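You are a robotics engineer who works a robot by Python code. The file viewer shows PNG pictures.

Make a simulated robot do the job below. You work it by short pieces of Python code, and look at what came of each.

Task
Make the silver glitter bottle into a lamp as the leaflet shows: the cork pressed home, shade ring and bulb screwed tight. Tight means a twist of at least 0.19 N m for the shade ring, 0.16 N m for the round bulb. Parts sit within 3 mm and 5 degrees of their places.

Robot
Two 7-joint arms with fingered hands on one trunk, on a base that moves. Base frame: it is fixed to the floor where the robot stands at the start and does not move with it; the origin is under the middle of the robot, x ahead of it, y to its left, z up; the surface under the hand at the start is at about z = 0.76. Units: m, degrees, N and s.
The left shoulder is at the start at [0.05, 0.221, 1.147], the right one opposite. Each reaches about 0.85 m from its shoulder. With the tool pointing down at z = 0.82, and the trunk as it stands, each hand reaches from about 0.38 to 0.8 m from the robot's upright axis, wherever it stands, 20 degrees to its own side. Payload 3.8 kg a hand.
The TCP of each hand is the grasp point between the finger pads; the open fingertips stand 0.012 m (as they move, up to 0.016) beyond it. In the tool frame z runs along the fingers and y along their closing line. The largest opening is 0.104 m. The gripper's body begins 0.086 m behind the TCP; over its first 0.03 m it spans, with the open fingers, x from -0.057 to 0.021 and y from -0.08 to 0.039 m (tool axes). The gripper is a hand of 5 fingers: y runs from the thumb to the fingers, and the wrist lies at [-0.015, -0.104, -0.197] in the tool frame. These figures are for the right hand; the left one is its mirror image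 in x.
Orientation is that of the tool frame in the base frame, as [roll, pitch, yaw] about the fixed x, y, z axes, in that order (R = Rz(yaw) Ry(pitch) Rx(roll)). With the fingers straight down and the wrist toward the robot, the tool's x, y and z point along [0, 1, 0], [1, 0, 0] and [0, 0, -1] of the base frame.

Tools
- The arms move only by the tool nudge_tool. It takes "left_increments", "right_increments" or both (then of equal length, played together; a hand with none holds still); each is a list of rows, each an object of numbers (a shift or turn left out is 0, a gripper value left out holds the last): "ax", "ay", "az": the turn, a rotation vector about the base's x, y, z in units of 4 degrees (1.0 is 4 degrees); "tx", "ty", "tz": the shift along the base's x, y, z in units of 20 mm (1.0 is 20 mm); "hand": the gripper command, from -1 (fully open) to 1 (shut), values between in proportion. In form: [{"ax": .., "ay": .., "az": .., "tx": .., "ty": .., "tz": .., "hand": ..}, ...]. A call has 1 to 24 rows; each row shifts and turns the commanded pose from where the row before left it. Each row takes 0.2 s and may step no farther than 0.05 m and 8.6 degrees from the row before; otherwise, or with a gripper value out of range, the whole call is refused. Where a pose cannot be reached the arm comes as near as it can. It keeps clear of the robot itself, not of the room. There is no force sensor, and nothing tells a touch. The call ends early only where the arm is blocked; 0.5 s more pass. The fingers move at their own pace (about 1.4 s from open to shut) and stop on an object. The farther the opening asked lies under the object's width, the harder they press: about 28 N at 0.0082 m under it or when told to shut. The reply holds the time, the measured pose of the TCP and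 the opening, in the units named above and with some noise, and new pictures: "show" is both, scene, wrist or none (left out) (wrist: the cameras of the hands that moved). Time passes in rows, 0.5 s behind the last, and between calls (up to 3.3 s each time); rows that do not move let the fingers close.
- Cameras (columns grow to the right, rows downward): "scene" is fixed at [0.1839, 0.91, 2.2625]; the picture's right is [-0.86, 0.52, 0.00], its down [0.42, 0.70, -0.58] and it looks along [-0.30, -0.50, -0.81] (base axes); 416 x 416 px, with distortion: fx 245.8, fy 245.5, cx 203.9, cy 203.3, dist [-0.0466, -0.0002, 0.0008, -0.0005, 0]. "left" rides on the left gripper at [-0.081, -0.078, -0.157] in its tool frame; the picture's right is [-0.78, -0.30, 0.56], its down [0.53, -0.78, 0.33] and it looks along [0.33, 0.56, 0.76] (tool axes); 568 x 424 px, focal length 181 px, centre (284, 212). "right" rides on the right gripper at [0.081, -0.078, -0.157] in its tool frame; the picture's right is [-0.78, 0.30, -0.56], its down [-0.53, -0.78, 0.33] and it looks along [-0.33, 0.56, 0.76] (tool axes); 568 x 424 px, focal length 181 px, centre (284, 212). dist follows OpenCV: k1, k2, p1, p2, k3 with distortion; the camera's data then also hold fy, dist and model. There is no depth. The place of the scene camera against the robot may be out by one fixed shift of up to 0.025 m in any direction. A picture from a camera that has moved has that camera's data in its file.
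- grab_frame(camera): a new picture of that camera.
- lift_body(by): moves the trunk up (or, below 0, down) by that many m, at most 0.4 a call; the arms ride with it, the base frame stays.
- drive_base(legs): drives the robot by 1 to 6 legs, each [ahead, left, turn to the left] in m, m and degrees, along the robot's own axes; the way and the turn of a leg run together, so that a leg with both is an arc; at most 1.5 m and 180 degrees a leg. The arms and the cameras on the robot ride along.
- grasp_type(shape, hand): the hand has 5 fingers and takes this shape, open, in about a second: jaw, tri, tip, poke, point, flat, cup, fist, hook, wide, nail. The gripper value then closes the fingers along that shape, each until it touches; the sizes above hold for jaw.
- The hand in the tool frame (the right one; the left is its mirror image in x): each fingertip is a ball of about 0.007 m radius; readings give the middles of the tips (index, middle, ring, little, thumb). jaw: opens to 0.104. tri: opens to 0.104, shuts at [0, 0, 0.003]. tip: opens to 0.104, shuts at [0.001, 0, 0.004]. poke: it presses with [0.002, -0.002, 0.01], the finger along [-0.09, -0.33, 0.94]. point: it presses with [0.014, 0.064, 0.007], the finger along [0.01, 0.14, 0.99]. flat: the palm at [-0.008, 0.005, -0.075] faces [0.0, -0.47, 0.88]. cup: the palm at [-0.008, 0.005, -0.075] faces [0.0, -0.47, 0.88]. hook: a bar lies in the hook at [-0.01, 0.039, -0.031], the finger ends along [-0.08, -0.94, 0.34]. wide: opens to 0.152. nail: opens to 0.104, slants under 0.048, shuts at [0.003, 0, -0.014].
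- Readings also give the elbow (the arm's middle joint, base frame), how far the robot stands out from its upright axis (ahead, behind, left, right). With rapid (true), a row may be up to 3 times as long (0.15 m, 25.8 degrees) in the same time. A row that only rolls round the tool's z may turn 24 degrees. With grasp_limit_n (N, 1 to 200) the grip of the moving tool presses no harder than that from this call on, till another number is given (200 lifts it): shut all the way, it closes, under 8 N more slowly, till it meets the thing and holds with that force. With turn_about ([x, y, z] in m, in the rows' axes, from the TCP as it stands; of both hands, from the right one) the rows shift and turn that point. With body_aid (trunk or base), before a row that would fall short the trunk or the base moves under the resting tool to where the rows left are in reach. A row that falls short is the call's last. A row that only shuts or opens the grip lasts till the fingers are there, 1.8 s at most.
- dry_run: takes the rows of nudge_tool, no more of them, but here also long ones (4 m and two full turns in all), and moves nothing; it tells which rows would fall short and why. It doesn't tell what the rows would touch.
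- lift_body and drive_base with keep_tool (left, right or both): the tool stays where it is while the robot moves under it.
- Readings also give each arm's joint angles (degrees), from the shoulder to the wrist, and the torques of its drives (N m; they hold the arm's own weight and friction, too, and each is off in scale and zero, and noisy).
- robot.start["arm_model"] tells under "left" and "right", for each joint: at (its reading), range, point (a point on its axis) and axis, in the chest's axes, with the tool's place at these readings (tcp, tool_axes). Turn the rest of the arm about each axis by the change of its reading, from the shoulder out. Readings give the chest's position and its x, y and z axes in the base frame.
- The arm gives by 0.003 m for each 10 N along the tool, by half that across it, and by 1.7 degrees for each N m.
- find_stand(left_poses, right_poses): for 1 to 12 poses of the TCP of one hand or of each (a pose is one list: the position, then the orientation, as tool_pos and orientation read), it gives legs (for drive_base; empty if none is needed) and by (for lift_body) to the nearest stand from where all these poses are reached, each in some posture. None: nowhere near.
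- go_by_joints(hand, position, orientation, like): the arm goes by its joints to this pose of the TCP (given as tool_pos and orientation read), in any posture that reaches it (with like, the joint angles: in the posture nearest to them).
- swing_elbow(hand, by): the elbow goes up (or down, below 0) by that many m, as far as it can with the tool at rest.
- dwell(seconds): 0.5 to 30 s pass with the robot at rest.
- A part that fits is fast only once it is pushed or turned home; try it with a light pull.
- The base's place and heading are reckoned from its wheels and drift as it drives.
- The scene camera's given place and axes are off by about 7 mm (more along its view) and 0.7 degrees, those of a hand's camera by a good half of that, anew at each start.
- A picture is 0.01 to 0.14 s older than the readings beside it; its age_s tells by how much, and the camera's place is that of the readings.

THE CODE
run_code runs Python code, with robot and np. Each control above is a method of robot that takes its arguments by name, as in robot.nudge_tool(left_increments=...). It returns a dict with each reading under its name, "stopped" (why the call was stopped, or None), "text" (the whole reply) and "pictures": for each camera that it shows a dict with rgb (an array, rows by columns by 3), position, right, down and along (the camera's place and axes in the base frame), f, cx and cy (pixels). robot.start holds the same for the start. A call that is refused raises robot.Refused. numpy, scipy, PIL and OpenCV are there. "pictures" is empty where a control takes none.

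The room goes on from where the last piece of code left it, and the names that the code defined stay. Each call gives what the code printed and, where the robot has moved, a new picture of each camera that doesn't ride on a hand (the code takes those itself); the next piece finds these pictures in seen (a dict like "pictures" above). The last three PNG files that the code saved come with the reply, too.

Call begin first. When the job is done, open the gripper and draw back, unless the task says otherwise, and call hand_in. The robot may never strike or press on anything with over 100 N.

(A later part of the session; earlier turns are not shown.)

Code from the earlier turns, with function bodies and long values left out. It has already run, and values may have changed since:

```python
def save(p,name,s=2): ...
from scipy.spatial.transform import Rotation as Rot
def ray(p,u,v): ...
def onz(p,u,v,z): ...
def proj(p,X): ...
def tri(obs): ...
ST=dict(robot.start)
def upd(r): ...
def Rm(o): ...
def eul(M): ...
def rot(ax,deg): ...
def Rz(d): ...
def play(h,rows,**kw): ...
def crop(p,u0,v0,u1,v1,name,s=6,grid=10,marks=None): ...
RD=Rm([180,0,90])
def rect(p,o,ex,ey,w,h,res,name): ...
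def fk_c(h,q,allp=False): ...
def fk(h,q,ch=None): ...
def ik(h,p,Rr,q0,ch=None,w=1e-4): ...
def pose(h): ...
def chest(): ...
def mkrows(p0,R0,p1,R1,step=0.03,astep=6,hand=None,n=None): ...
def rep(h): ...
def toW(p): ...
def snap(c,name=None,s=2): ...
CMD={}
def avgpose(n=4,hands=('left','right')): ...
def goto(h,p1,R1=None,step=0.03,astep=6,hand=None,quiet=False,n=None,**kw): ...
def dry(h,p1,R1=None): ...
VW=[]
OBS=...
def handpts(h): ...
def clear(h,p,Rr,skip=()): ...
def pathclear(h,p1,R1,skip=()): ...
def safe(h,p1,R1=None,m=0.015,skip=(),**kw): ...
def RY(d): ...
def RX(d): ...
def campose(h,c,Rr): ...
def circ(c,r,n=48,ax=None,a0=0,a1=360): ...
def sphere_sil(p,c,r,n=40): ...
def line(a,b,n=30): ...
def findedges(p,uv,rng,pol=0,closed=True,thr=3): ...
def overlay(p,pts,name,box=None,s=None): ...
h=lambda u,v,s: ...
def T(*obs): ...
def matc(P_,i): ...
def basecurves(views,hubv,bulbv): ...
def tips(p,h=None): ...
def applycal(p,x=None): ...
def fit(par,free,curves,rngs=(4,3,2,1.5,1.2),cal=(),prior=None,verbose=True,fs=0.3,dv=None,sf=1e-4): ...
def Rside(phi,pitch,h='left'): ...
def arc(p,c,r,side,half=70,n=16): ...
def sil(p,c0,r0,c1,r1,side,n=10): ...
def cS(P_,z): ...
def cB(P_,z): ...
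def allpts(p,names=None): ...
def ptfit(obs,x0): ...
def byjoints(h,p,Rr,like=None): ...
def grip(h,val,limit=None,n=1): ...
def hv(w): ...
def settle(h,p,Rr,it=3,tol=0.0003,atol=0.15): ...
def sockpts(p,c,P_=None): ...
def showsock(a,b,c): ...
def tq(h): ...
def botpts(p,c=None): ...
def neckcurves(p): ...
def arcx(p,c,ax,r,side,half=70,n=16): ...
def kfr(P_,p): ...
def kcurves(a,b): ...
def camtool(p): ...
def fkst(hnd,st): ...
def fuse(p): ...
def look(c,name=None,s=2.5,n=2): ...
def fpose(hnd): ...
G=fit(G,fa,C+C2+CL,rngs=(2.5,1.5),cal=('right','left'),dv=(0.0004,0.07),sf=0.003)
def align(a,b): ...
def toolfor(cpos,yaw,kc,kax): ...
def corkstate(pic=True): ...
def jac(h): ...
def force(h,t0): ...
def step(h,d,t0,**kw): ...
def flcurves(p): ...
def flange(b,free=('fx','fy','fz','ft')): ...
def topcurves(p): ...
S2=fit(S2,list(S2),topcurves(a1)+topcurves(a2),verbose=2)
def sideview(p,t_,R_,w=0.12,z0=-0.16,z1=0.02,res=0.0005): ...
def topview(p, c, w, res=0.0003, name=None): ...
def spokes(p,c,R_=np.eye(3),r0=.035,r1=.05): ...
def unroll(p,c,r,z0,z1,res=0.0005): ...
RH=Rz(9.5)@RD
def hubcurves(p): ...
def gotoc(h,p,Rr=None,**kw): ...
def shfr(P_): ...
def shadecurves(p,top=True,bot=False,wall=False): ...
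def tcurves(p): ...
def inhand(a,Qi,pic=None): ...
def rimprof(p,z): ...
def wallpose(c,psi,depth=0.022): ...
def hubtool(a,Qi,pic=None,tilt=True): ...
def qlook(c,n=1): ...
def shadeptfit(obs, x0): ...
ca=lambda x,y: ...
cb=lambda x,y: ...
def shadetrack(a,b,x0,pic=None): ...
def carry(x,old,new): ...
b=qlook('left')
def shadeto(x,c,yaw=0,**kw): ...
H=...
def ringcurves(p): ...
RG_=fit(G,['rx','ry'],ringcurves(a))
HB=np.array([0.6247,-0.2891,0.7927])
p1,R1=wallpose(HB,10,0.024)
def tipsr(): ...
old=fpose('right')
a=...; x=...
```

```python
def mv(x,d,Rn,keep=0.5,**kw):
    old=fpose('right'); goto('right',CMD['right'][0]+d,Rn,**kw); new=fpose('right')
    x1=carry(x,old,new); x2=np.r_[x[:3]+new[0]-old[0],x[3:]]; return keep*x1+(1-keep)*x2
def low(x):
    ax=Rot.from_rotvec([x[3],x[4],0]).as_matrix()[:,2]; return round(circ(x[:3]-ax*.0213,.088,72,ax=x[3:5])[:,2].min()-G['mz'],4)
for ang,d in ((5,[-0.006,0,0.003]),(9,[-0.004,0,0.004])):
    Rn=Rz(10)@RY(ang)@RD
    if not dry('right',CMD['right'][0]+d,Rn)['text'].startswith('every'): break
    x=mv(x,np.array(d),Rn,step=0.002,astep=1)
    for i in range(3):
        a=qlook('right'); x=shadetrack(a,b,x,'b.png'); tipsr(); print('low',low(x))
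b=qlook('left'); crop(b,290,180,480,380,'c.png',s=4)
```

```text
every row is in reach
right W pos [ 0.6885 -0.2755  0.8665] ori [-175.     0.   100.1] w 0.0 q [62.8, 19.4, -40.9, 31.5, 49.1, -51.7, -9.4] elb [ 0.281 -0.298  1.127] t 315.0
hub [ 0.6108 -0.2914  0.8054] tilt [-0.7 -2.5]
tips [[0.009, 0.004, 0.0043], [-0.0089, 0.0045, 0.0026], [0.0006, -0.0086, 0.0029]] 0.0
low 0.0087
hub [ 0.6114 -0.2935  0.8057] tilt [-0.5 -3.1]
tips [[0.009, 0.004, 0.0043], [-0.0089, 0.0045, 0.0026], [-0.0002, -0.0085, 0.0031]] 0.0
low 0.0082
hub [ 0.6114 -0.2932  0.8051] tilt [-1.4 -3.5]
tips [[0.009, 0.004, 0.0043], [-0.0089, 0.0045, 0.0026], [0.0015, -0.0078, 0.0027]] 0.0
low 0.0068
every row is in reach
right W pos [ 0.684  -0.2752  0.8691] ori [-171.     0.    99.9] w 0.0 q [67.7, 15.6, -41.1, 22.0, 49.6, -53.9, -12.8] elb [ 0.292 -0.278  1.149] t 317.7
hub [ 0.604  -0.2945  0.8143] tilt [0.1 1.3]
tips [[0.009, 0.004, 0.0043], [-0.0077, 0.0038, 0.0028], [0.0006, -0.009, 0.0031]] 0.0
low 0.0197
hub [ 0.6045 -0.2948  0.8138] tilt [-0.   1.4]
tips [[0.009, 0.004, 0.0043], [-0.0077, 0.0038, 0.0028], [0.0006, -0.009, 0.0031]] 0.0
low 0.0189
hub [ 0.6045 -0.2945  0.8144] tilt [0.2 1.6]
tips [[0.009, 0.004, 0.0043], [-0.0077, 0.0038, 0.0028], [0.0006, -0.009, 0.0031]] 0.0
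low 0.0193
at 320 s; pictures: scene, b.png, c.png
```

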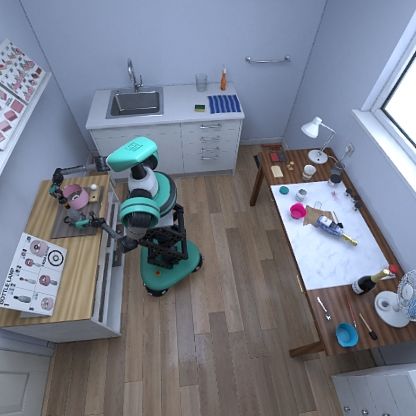

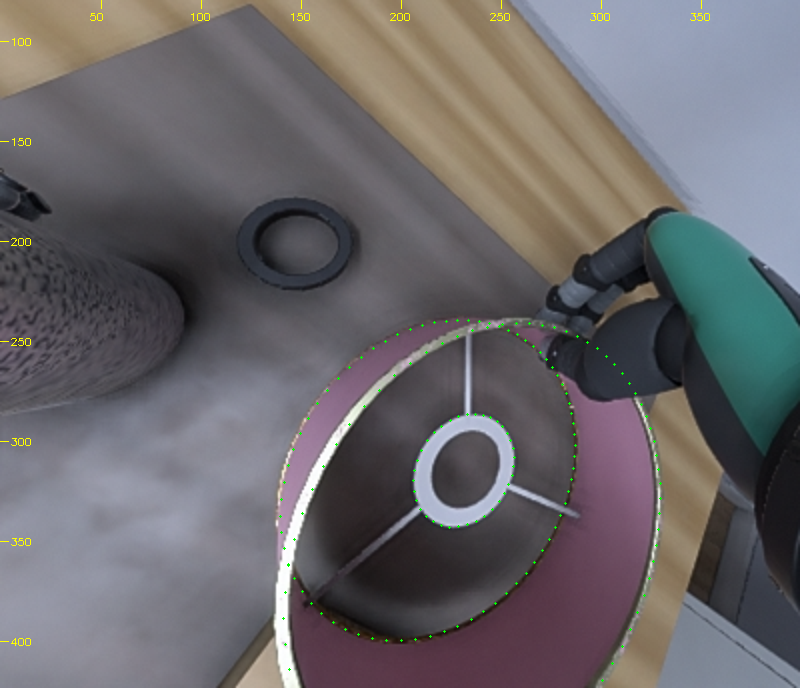

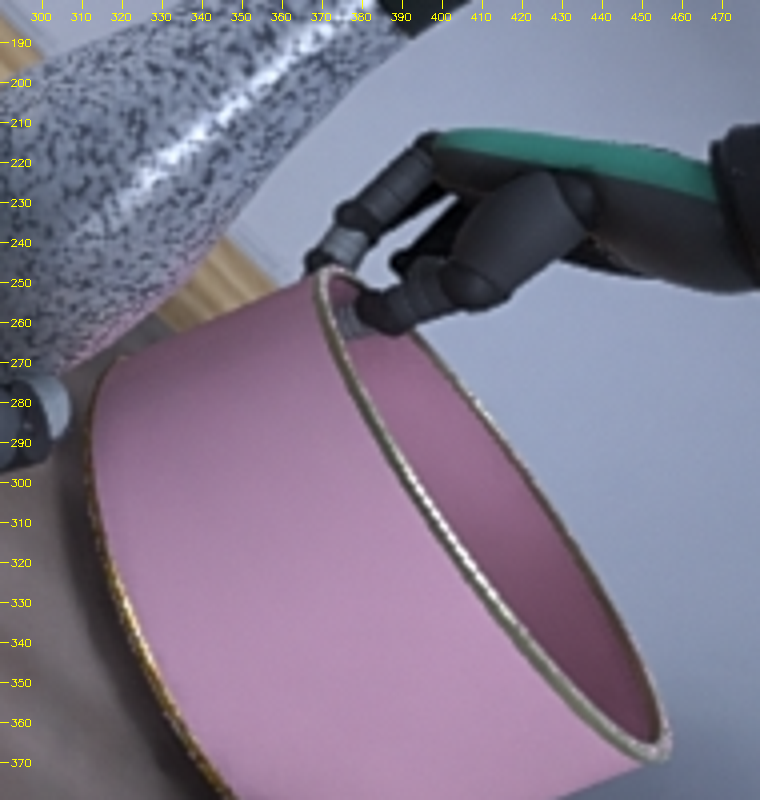

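```python
def intool(x):
    t_,R_=fpose('right'); ax=Rot.from_rotvec([x[3],x[4],0]).as_matrix()[:,2]; print('in tool',(R_.T@(x[:3]-t_)).round(4),(R_.T@ax).round(3))
intool(x)
x=mv(x,np.array([0.002,0,0.02]),Rz(10)@RY(8)@RD,keep=1,step=0.004,astep=1)
for i in range(3):
    upd(robot.dwell(seconds=1.5)); a=qlook('right'); x=shadetrack(a,b,x,'b.png'); intool(x); tipsr()
t_,R_=CMD['right']
path=[(t_+[0,0,1.11-x[2]],R_)]
D=Rz(25); path.append((np.array([.5597,-.1046,1.11])+D@(t_-x[:3]),D@R_)); path.append((path[-1][0]-[0,0,.07],D@R_))
rows=[];p0=(t_,R_)
for p1 in path: rows+=mkrows(*p0,*p1,n=8); p0=p1
print(robot.dry_run(right_increments=rows)['text'].split('\n')[0]); print([p_[0] for p_ in path])
```

```text
in tool [-0.0048 -0.0727  0.0668] [-0.008 -0.13  -0.991]
right W pos [ 0.6879 -0.2744  0.8895] ori [-171.8    0.1   99.9] w 0.0 q [66.6, 18.5, -41.2, 29.4, 48.6, -57.1, -9.3] elb [ 0.289 -0.293  1.148] t 321.2
hub [ 0.6076 -0.2933  0.8335] tilt [-0.2  0.7]
in tool [-0.0036 -0.0729  0.0671] [ 0.    -0.131 -0.991]
tips [[0.009, 0.004, 0.0043], [-0.0077, 0.0038, 0.0028], [0.0005, -0.0094, 0.003]] 0.0
hub [ 0.6077 -0.2934  0.8335] tilt [-0.3  0.7]
in tool [-0.0037 -0.0729  0.0671] [ 0.001 -0.131 -0.991]
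tips [[0.009, 0.004, 0.0043], [-0.0077, 0.0038, 0.0028], [0.0005, -0.0094, 0.003]] 0.0
hub [ 0.6077 -0.2935  0.8332] tilt [-0.1  1.1]
in tool [-0.0037 -0.0729  0.0674] [-0.003 -0.124 -0.992]
tips [[0.0088, 0.0049, 0.0043], [-0.0085, 0.0052, 0.0038], [0.0006, -0.0081, 0.0026]] 0.0
every row is in reach
[array([ 0.6856, -0.2755,  1.1664]), array([ 0.6227, -0.0554,  1.1664]), array([ 0.6227, -0.0554,  1.0964])]
at 327 s; pictures: scene, b.png
```

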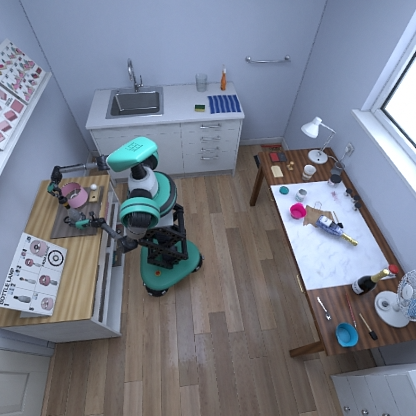

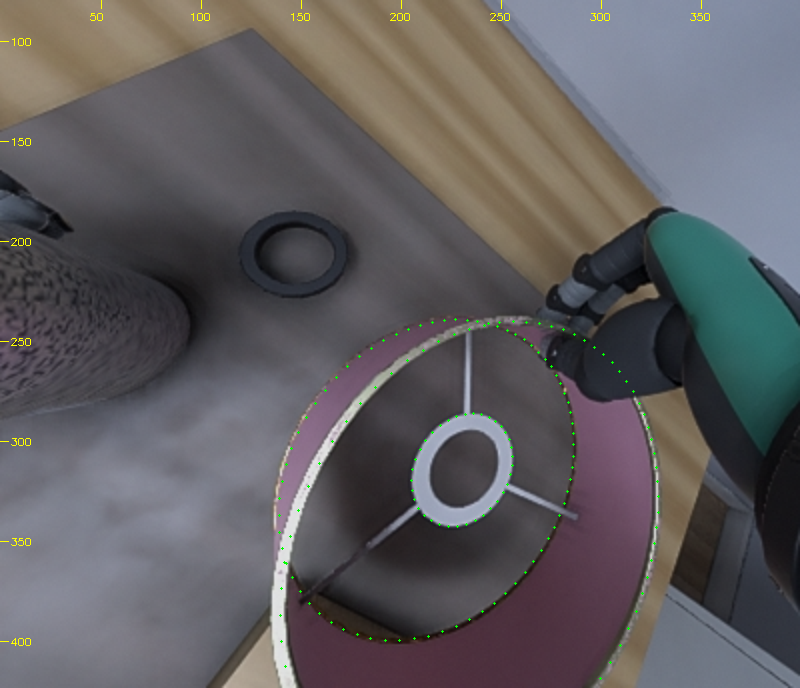

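```python
x=mv(x,np.array([0,0,0.10]),CMD['right'][1],keep=1,step=0.01)
a=qlook('right'); x=shadetrack(a,b,x); intool(x)
x=mv(x,np.array([-0.01,0,1.112-x[2]]),CMD['right'][1],keep=1,step=0.012)
a=qlook('right'); x=shadetrack(a,b,x); intool(x); tipsr()
sp=spokes(a,x[:3]-[0,0,.001]); print('spoke',sp)
assert low(x)>0.305
SP=np.array([0.5597,-0.1046,1.0647])
x=shadeto(x,[SP[0],SP[1],1.112],yaw=60-sp,step=0.012,astep=2)
a=qlook('right'); x=shadetrack(a,b,x,'a.png'); intool(x); tipsr(); print('spoke',spokes(a,x[:3]-[0,0,.001]))
b=qlook('left'); save(b,'b.png',2)
```

```text
right W pos [ 0.6865 -0.2763  0.9893] ori [-171.8    0.    99.8] w 0.0 q [71.0, 25.0, -43.4, 44.1, 50.4, -70.0, -2.2] elb [ 0.29  -0.324  1.17 ] t 329.6
hub [ 0.6068 -0.2936  0.9315] tilt [-0.4  0.8]
in tool [-0.0037 -0.0724  0.0684] [ 0.004 -0.128 -0.992]
right W pos [ 0.6758 -0.2746  1.1707] ori [-171.8    0.2  100. ] w 0.0 q [88.1, 23.9, -40.6, 43.5, 49.9, -88.1, -2.1] elb [ 0.301 -0.324  1.25 ] t 333.7
hub [ 0.5956 -0.2922  1.1134] tilt [-0.5  0.6]
in tool [-0.0035 -0.0728  0.0677] [ 0.006 -0.129 -0.992]
tips [[0.0084, 0.0054, 0.0035], [-0.0085, 0.0052, 0.0038], [-0.0002, -0.0074, 0.0022]] 0.0
spoke 37.5
right W pos [ 0.6265 -0.0597  1.1703] ori [-172.6   -0.4  122.1] w 0.0 q [83.4, 11.8, -43.9, 59.4, 54.8, -91.2, 2.1] elb [ 0.314 -0.258  1.225] t 339.0
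hub [ 0.5587 -0.1046  1.1129] tilt [0.2 0.2]
in tool [-0.0024 -0.0729  0.0667] [ 0.002 -0.128 -0.992]
tips [[0.0084, 0.0054, 0.0035], [-0.0085, 0.0052, 0.0038], [-0.0002, -0.0074, 0.0022]] 0.0
spoke 59.0
at 340 s; pictures: scene, a.png, b.png
```

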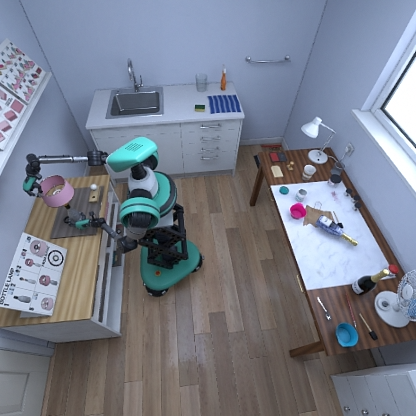

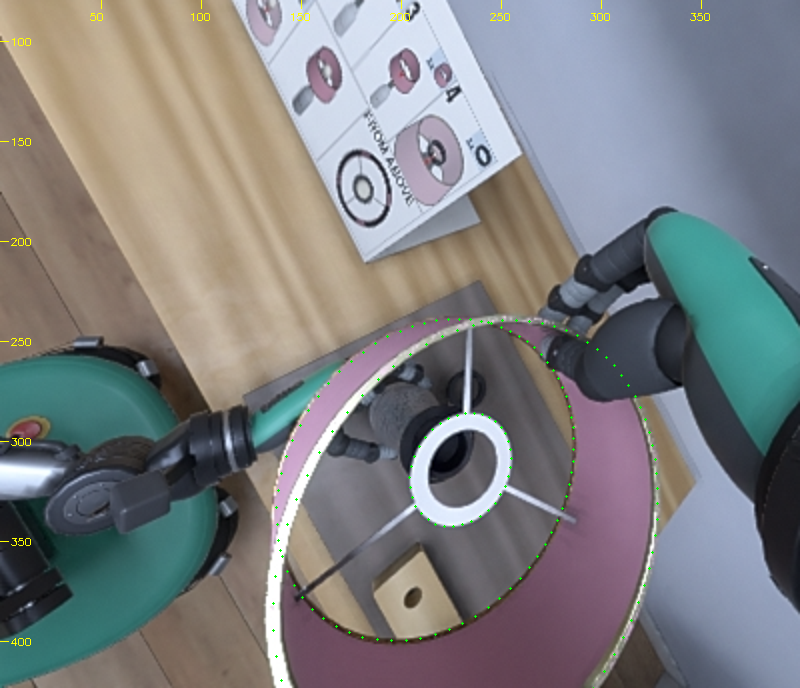

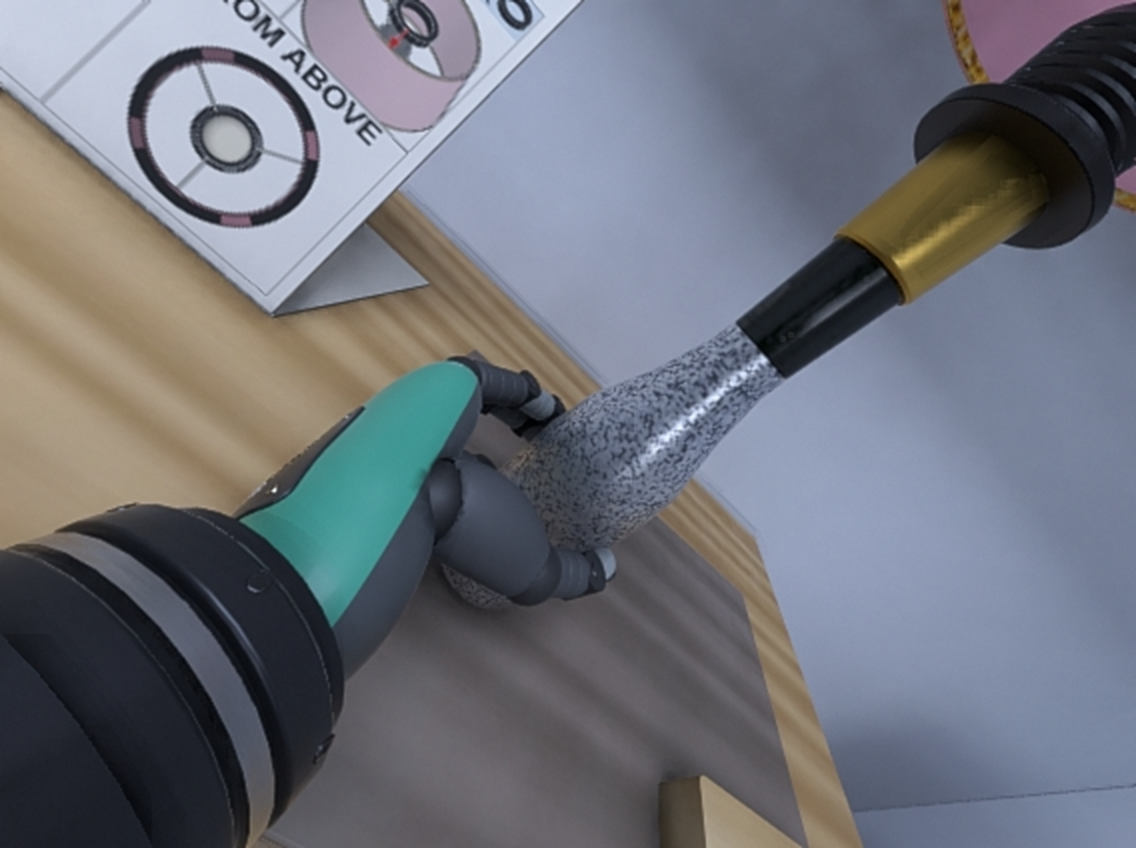

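```python
x=shadeto(x,[SP[0],SP[1],1.073],step=0.006)
def hubvs(x,pic='a.png'):
    a=qlook('right',2); x=shadetrack(a,b,x)
    s=fit(S2,['sx','sy'],topcurves(a)[:1],rngs=(2.5,2,1.5),verbose=0); print('socket',round(s['sx'],4),round(s['sy'],4),'off',((x[:2]-[s['sx'],s['sy']])*1e3).round(1))
    a2=dict(a); a2['rgb']=np.clip(255*(a['rgb']/255.)**0.6,0,255).astype(np.uint8)
    overlay(a2,[circ(x[:3],G['hri'],36,ax=x[3:5]),topcurves(a)[0][2](s,a)],pic,box=(195,275,270,355))
    return x,np.array([s['sx'],s['sy']])
x,s=hubvs(x)
```

```text
right W pos [ 0.6265 -0.0603  1.1304] ori [-172.8   -0.1  122.2] w 0.0 q [78.5, 13.3, -44.6, 62.9, 53.3, -88.3, 2.6] elb [ 0.311 -0.266  1.199] t 342.4
hub [ 0.5597 -0.1056  1.0731] tilt [-0.1 -0.2]
socket 0.5598 -0.104 off [-0.1 -1.5]
at 343 s; pictures: scene, a.png
```

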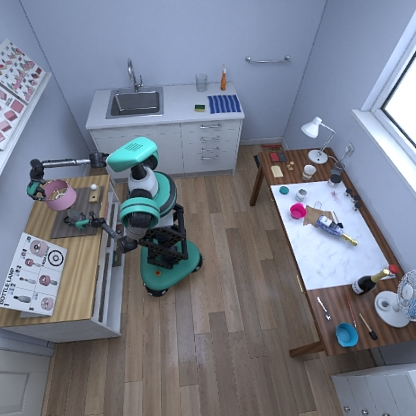

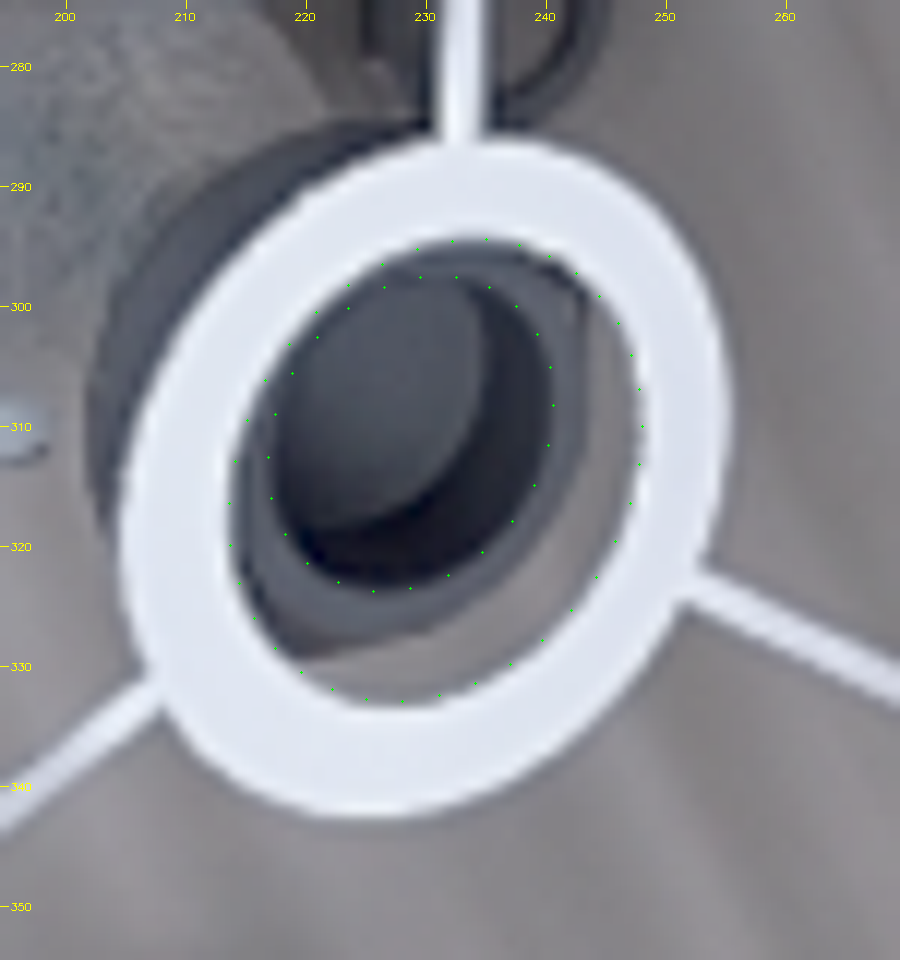

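```python
def xmove(x,d,**kw): return mv(x,np.array(d,float),CMD['right'][1],keep=1,quiet=True,**kw)
x=xmove(x,np.r_[(s-x[:2])*0.9,-0.005],step=0.002); x,s=hubvs(x); intool(x)
x=xmove(x,np.r_[(s-x[:2])*0.7,-0.005],step=0.002); x,s=hubvs(x); intool(x)
x=xmove(x,np.r_[(s-x[:2])*0.5,-0.005],step=0.002); x,s=hubvs(x); intool(x)
b=qlook('left'); crop(b,400,0,568,170,'b.png',s=5)
```

```text
hub [ 0.5599 -0.1041  1.0692] tilt [-1.4 -0.8]
socket 0.5604 -0.1042 off [-0.5  0.1]
in tool [-0.0022 -0.0732  0.067 ] [ 0.03  -0.125 -0.992]
hub [ 0.5588 -0.1034  1.0633] tilt [-0.6 -0.3]
socket 0.5595 -0.104 off [-0.6  0.6]
in tool [-0.0016 -0.0732  0.0668] [ 0.014 -0.124 -0.992]
hub [ 0.5605 -0.1037  1.0595] tilt [-0.4 -0.5]
socket 0.5604 -0.1046 off [0.1 0.9]
in tool [-0.0016 -0.0731  0.0656] [ 0.012 -0.128 -0.992]
at 350 s; pictures: scene, a.png, b.png
```

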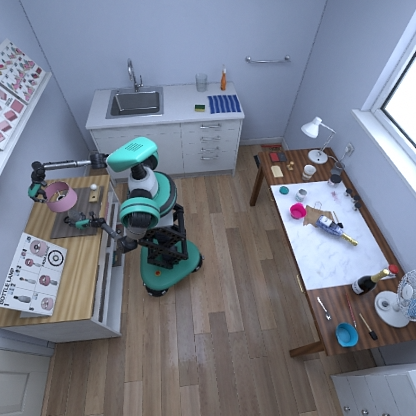

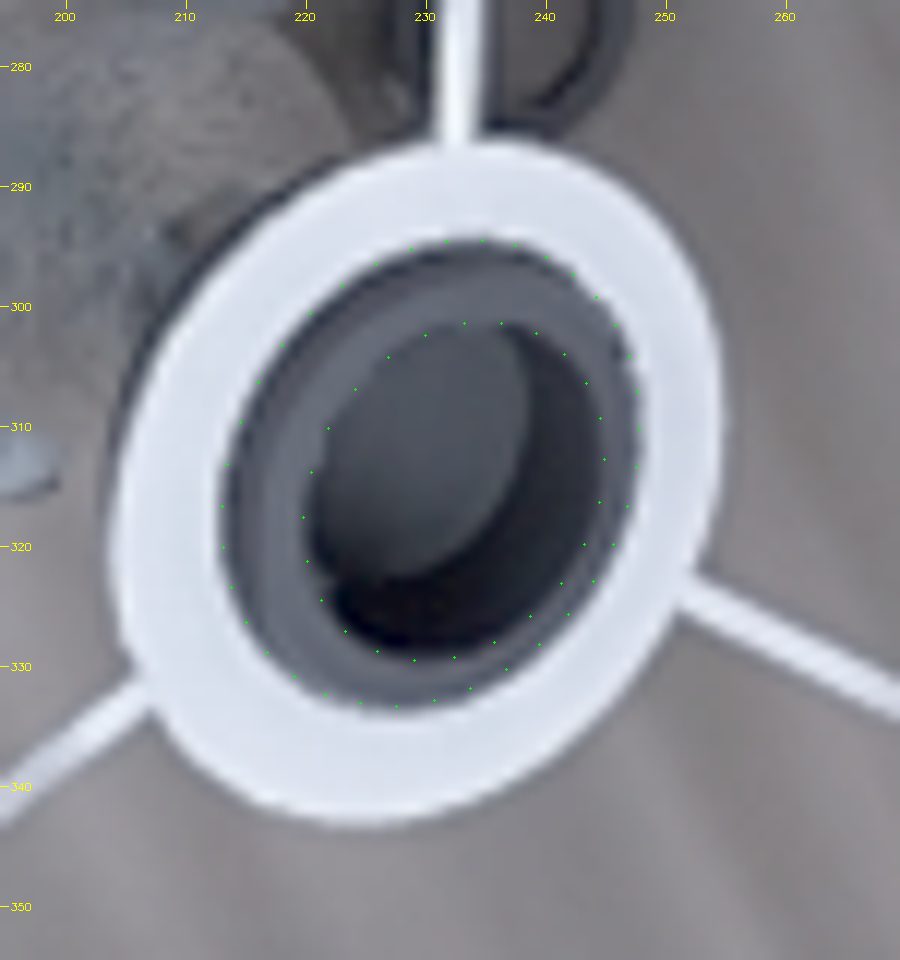

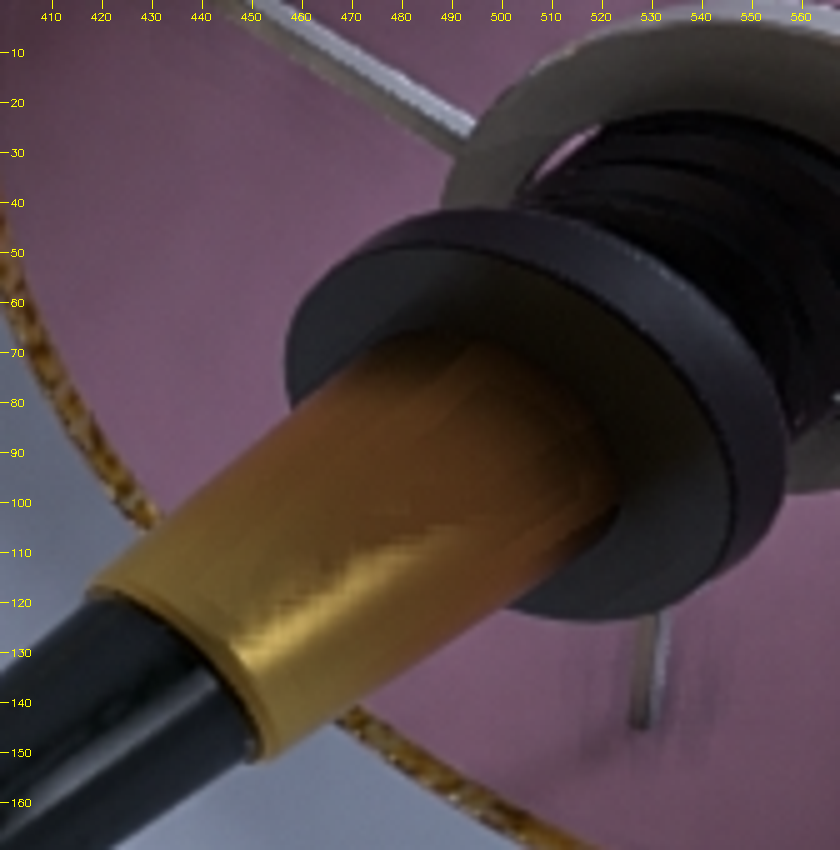

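```python
x=xmove(x,[0,-0.0004,-0.009],step=0.002); x,s=hubvs(x); intool(x)
x=xmove(x,[0,0,1.0415-x[2]],step=0.002); x,s=hubvs(x); intool(x)
a=qlook('right'); print(spokes(a,x[:3]-[0,0,.001]))
b=qlook('left'); crop(b,400,0,568,170,'b.png',s=5)
```

```text
hub [ 0.5609 -0.1043  1.0479] tilt [-0.4  0.2]
socket 0.5594 -0.1038 off [ 1.6 -0.5]
in tool [-0.003  -0.0723  0.0678] [ 0.003 -0.119 -0.993]
hub [ 0.5612 -0.1049  1.0419] tilt [-0.4  0.4]
socket 0.5601 -0.1047 off [ 1.1 -0.2]
in tool [-0.0025 -0.0726  0.0681] [ 0.003 -0.116 -0.993]
59.0
at 355 s; pictures: scene, a.png, b.png
```

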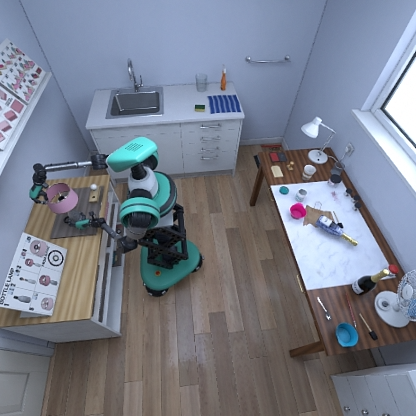

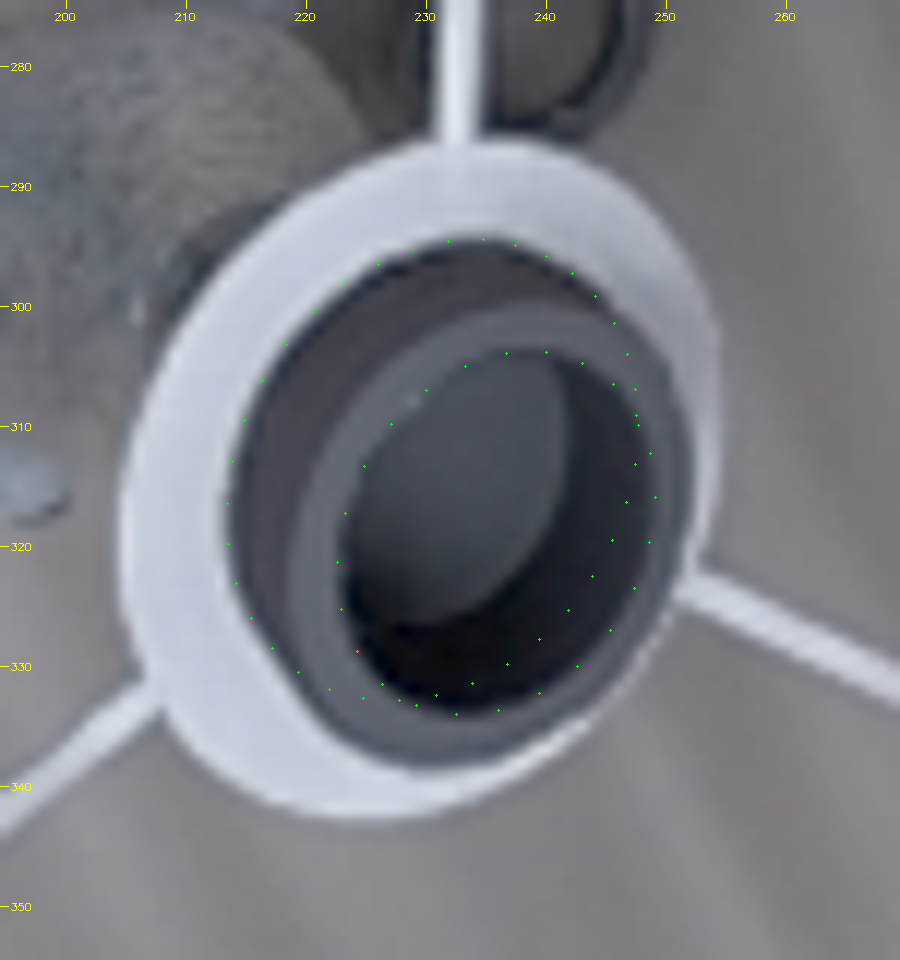

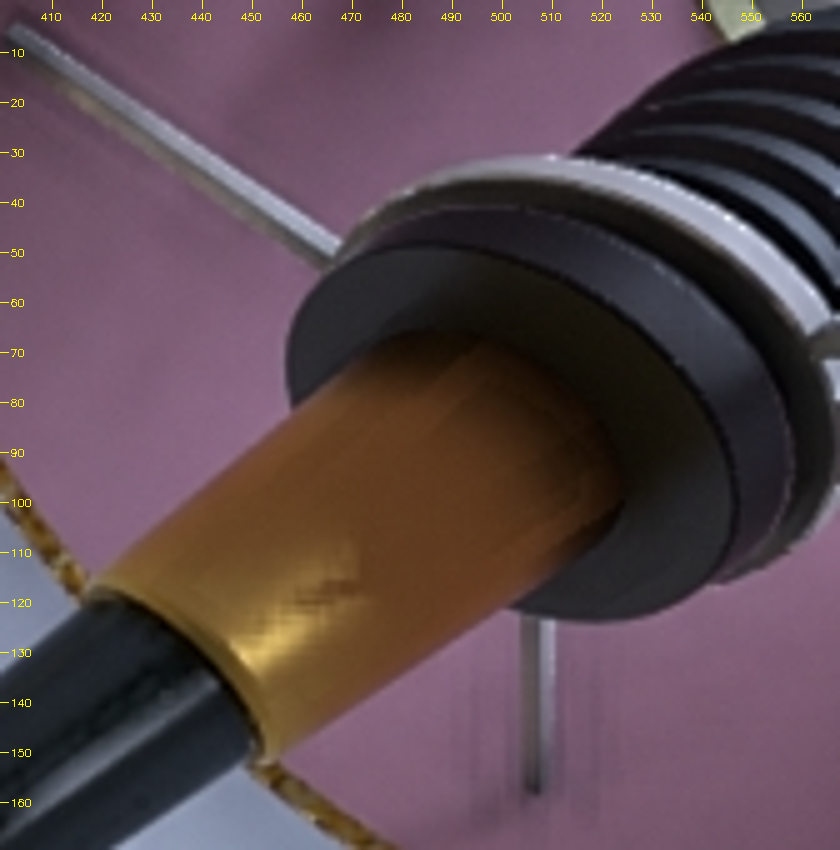

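```python
x=xmove(x,[-0.0007,0,-0.0018],step=0.001)
grip('right',1,limit=4,n=2)
grip('right',hv(0.02),n=2); grip('right',hv(0.04))
a=qlook('right'); x=shadetrack(a,b,x)
goto('right',CMD['right'][0]+[-0.004,-0.002,0.05],step=0.008)
a=qlook('right',2); x=shadetrack(a,b,x,'a.png'); print(spokes(a,x[:3]-[0,0,.001]))
b=qlook('left'); crop(b,400,0,568,170,'b.png',s=5)
```

```text
right w 0.0 tips [[0.0084, 0.0054, 0.0035], [-0.0086, 0.0049, 0.0042], [-0.0246, -0.0053, -0.0647], [-0.0368, -0.0044, -0.0694], [0.001, -0.0091, 0.0029]]
right w 0.0178 tips [[0.0092, 0.0163, 0.0051], [-0.0089, 0.017, 0.0037], [-0.0243, -0.0069, -0.0556], [-0.036, -0.0072, -0.0631], [-0.0005, -0.0181, 0.0024]]
right w 0.0361 tips [[0.0093, 0.0268, 0.0044], [-0.0089, 0.0264, 0.0036], [-0.0243, -0.0069, -0.0556], [-0.0358, -0.008, -0.0616], [-0.0001, -0.0273, 0.0029]]
hub [ 0.5594 -0.1051  1.0389] tilt [0.1 0.1]
right W pos [ 0.6241 -0.0621  1.1484] ori [-172.7    0.   122.2] w 0.0361 q [79.9, 13.0, -43.6, 63.0, 53.3, -90.4, 2.7] elb [ 0.31  -0.268  1.206] t 361.7
hub [ 0.5595 -0.1046  1.0413] tilt [0.9 0.2]
58.5
at 363 s; pictures: scene, a.png, b.png
```

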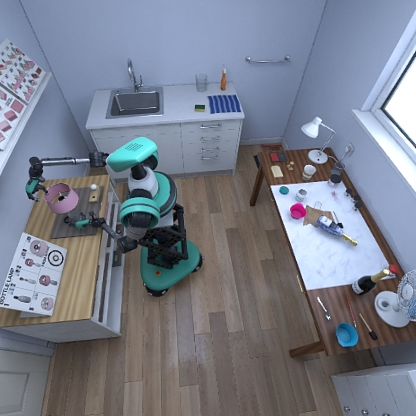

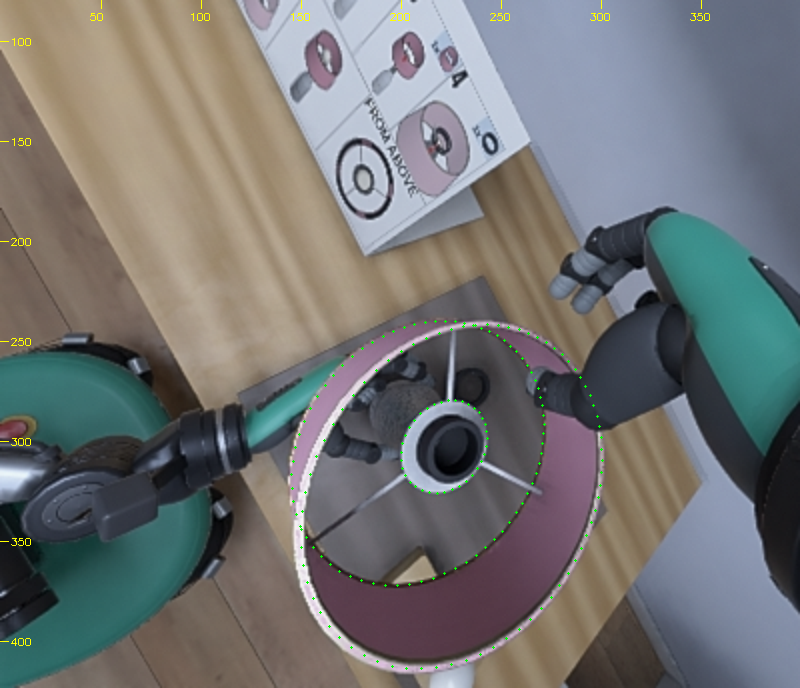

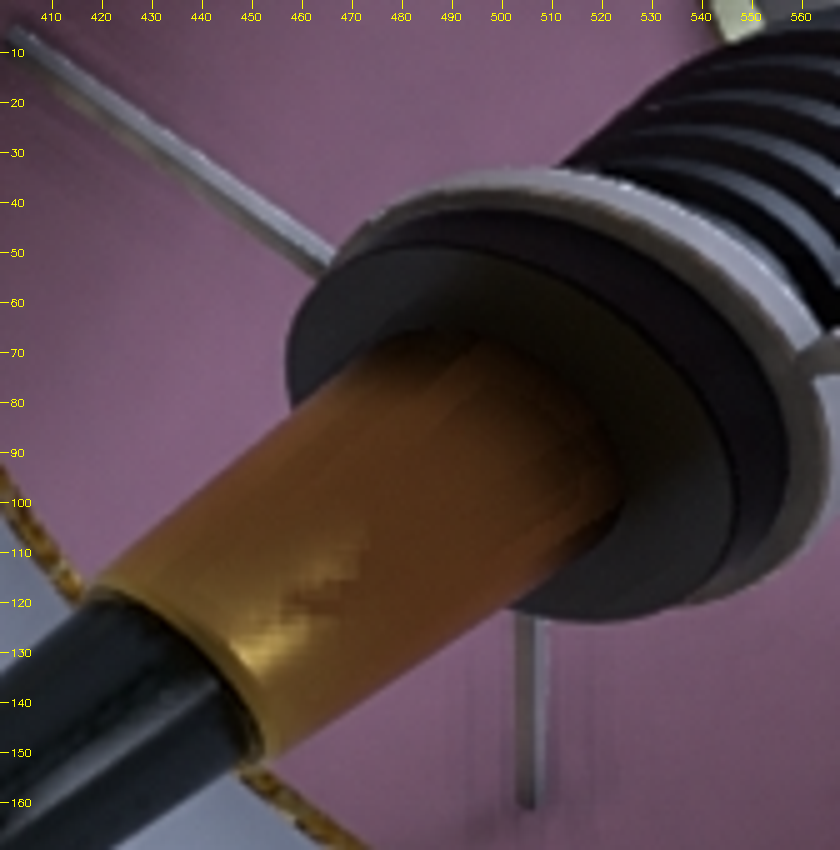

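```python
OBS={'bottle':(0.5605,-0.105,0.035,0.90,0.7),'neck':(0.5605,-0.105,0.028,1.02,0.7),'shade':(0.5597,-0.1046,0.089,1.122,1.017),'block':(0.48,-0.30,0.046,0.802,0.7),'block2':(0.48,-0.38,0.046,0.802,0.7),'bulb':(0.48,-0.378,0.024,0.853,0.7),'lthumb':(0.527,-0.125,0.018,0.87,0.83),'lfing':(0.592,-0.075,0.022,0.875,0.83)}
def clearpts(X,rad,skip=()):
    out={}
    for k,(x_,y_,r,top,bot) in OBS.items():
        if k in skip: continue
        dr=np.hypot(X[:,0]-x_,X[:,1]-y_)-r; dz=np.maximum(X[:,2]-top,bot-X[:,2])
        out[k]=(np.where((dr>0)&(dz>0),np.hypot(dr,dz),np.maximum(dr,dz))-rad).min()
    if 'table' not in skip:
        dr=0.40-X[:,0]; dz=X[:,2]-0.772
        out['table']=(np.where((dr>0)&(dz>0),np.hypot(dr,dz),np.maximum(dr,dz))-rad).min()
    dy=0.085-X[:,1]; dn=-(X[:,0]-0.62)*0.87+(X[:,2]-0.765)*0.495; dz=X[:,2]-1.025
    out['leaflet']=(np.maximum(np.maximum(dy,dn),dz)-rad).min()
    out['shelf']=(np.maximum(0.74-X[:,0],1.33-X[:,2])-rad).min()
    k=min(out,key=out.get); return k,round(float(out[k]),3)
def clear(h,p,Rr,skip=()):
    a_=handpts(h); return clearpts(p+a_[:,:3]@Rr.T,a_[:,3],skip)
def armclear(h,p,Rr,q0=None):
    q,e,an=ik(h,p,Rr,np.array(ST[h+'_joint angles'] if q0 is None else q0),w=1e-3); pts=fk(h,q)[2]
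    X=np.array([pts[3]+(pts[5]-pts[3])*s for s in np.linspace(0,1,12)]); return clearpts(X,0.05),q.round(),round(e,4),round(an,1),pts[3].round(3)
safe('right',CMD['right'][0]+[0,0,0.03],m=0.005)
safe('right',[0.60,-0.36,1.17],Rz(20)@RD)
RP=Rz(45)@RY(-30)@RD
safe('right',[0.64,-0.33,0.95],Rz(30)@RY(-20)@RD)
upd(robot.grasp_type(shape='poke',hand='right')); print(ST['right_width'],ST['right_fingertips'])
for P0 in ([0.64,-0.30,0.86],[0.649,-0.14,0.84],[0.649,-0.14,0.784],[0.605,-0.34,0.784]):
    print(P0,clear('right',np.array(P0),RP,skip=('table',)),armclear('right',P0,RP,[30,30,-20,60,80,-40,-50]))
```

```text
clear ('shade', 0.021)
right W pos [ 0.6243 -0.062   1.1787] ori [-172.7    0.   122.2] w 0.0361 q [83.6, 11.6, -42.8, 60.2, 53.9, -92.5, 2.0] elb [ 0.315 -0.256  1.226] t 363.9
clear ('shade', 0.038)
right W pos [ 0.601  -0.3608  1.1702] ori [-179.9   -0.2  109.7] w 0.0362 q [69.2, 46.7, -27.6, 74.1, 63.8, -88.9, -9.6] elb [ 0.227 -0.422  1.192] t 366.7
clear ('shelf', 0.074)
right W pos [ 0.6402 -0.3302  0.9509] ori [160.2   0.1 119.8] w 0.0362 q [37.1, 41.6, -19.2, 70.1, 77.7, -48.6, -40.0] elb [ 0.177 -0.405  1.082] t 368.8
0.0 [[0.0019, 0.0057, 0.0049], [-0.0093, -0.0029, -0.0448], [-0.0253, -0.0072, -0.0499], [-0.0387, -0.009, -0.056], [0.0113, 0.0004, -0.0389]]
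[0.64, -0.3, 0.86] ('bulb', 0.074) (('bulb', 0.086), array([ 41.,  27.,  -9.,  40.,  96., -58., -88.]), np.float64(0.0004), np.float64(0.6), array([ 0.212, -0.348,  1.064]))
[0.649, -0.14, 0.84] ('bottle', 0.021) (('shade', 0.059), array([ 36.,  17., -19.,  52.,  88., -42., -75.]), np.float64(0.0002), np.float64(0.3), array([ 0.204, -0.295,  1.032]))
[0.649, -0.14, 0.784] ('bottle', 0.018) (('bulb', 0.047), array([ 41.,  10., -12.,  33.,  93., -43., -94.]), np.float64(0.0007), np.float64(0.7), array([ 0.226, -0.265,  1.042]))
[0.605, -0.34, 0.784] ('bulb', 0.001) (('bulb', 0.042), array([  44.,   25.,   -3.,   19.,   99.,  -61., -108.]), np.float64(0.0022), np.float64(2.6), array([ 0.223, -0.344,  1.074]))
at 370 s; pictures: scene
```

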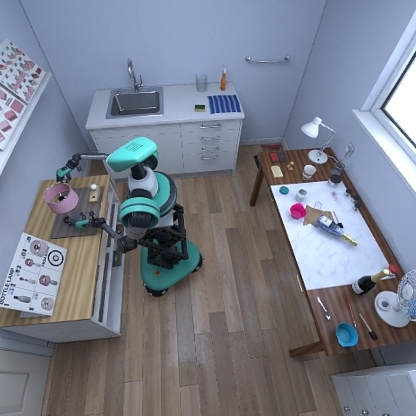

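```python
TB=np.array(ST['right_fingertips'][0])
def pk(c,yaw,tilt): Rr=Rz(yaw)@RY(-tilt)@RD; return np.array(c)-Rr@TB,Rr
WP=[([0.649,-0.135,0.7805],48,28),([0.645,-0.19,0.7805],42,22),([0.635,-0.25,0.7805],28,12),([0.62,-0.325,0.7805],10,5)]
q0=[41,10,-12,33,93,-43,-94]
for w in WP:
    p1,R1=pk(*w); r=armclear('right',p1,R1,q0); q0=r[1]; print(clear('right',p1,R1,skip=('table',)),r)
safe('right',*pk([0.66,-0.27,0.86],48,28))
safe('right',*pk([0.655,-0.15,0.82],48,28),m=0.012,step=0.015)
a=look('right'); RG_=fit(RG_,['rx','ry'],ringcurves(a))
overlay(a,[c_[2](RG_,a) for c_ in ringcurves(a)]+[sphere_sil(a,tips(a)[0],.007,20)],'a.png',box=(200,170,350,330))
b=qlook('left'); save(b,'b.png',2)
```

```text
('bottle', 0.019) (('bulb', 0.047), array([ 45.,  10., -13.,  26.,  93., -47., -97.]), np.float64(0.0002), np.float64(0.2), array([ 0.24 , -0.264,  1.057]))
('bulb', 0.033) (('bulb', 0.037), array([ 40.,  16., -17.,  38.,  86., -44., -81.]), np.float64(0.0002), np.float64(0.3), array([ 0.218, -0.295,  1.044]))
('block', 0.039) (('bulb', 0.055), array([ 34.,  23., -19.,  53.,  63., -40., -46.]), np.float64(0.0003), np.float64(0.5), array([ 0.192, -0.325,  1.034]))
('block', 0.027) (('bulb', 0.069), array([ 31.,  26., -15.,  59.,  41., -43., -17.]), np.float64(0.0002), np.float64(0.3), array([ 0.174, -0.343,  1.03 ]))
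clear ('table', 0.05)
right W pos [ 0.657  -0.2742  0.8619] ori [151.9   0.1 137.7] w 0.0 q [50.1, 23.7, -14.1, 28.4, 96.2, -59.2, -91.8] elb [ 0.245 -0.33   1.09 ] t 371.7
Traceback (most recent call last):
  File "code76", line 9, in <module>
    safe('right',*pk([0.655,-0.15,0.82],48,28),m=0.012,step=0.015)
    ~~~~^^^^^^^^^^^^^^^^^^^^^^^^^^^^^^^^^^^^^^^^^^^^^^^^^^^^^^^^^^
  File "code12", line 30, in safe
    assert c[1]>m, c
           ^^^^^^
AssertionError: ('table', 0.01)
at 372 s; pictures: scene
```

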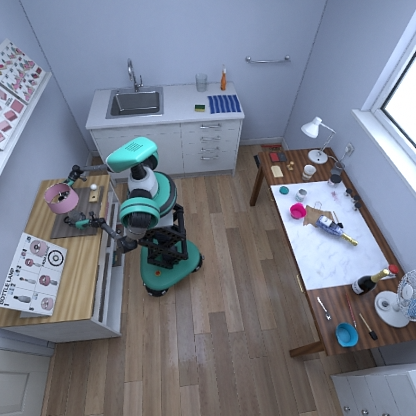

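```python
safe('right',*pk([0.655,-0.15,0.815],48,28),m=0.012,step=0.015,skip=('table',))
a=look('right'); RG_=fit(RG_,['rx','ry'],ringcurves(a))
overlay(a,[c_[2](RG_,a) for c_ in ringcurves(a)]+[sphere_sil(a,tips(a)[0],.007,20)],'a.png',box=(200,170,350,330))
b=qlook('left'); save(b,'b.png',2)
```

```text
clear ('bottle', 0.034)
right W pos [ 0.651  -0.1555  0.8161] ori [152.    0.2 137.6] w 0.0 q [41.6, 14.7, -16.6, 39.1, 90.8, -46.9, -85.9] elb [ 0.222 -0.283  1.045] t 374.1
view 121 right tool [ 0.6512 -0.1554  0.8163] [152.    0.2 137.6]
all med 0.091 {'rx': 0.6498, 'ry': -0.1341} {}
at 376 s; pictures: scene, a.png, b.png
```

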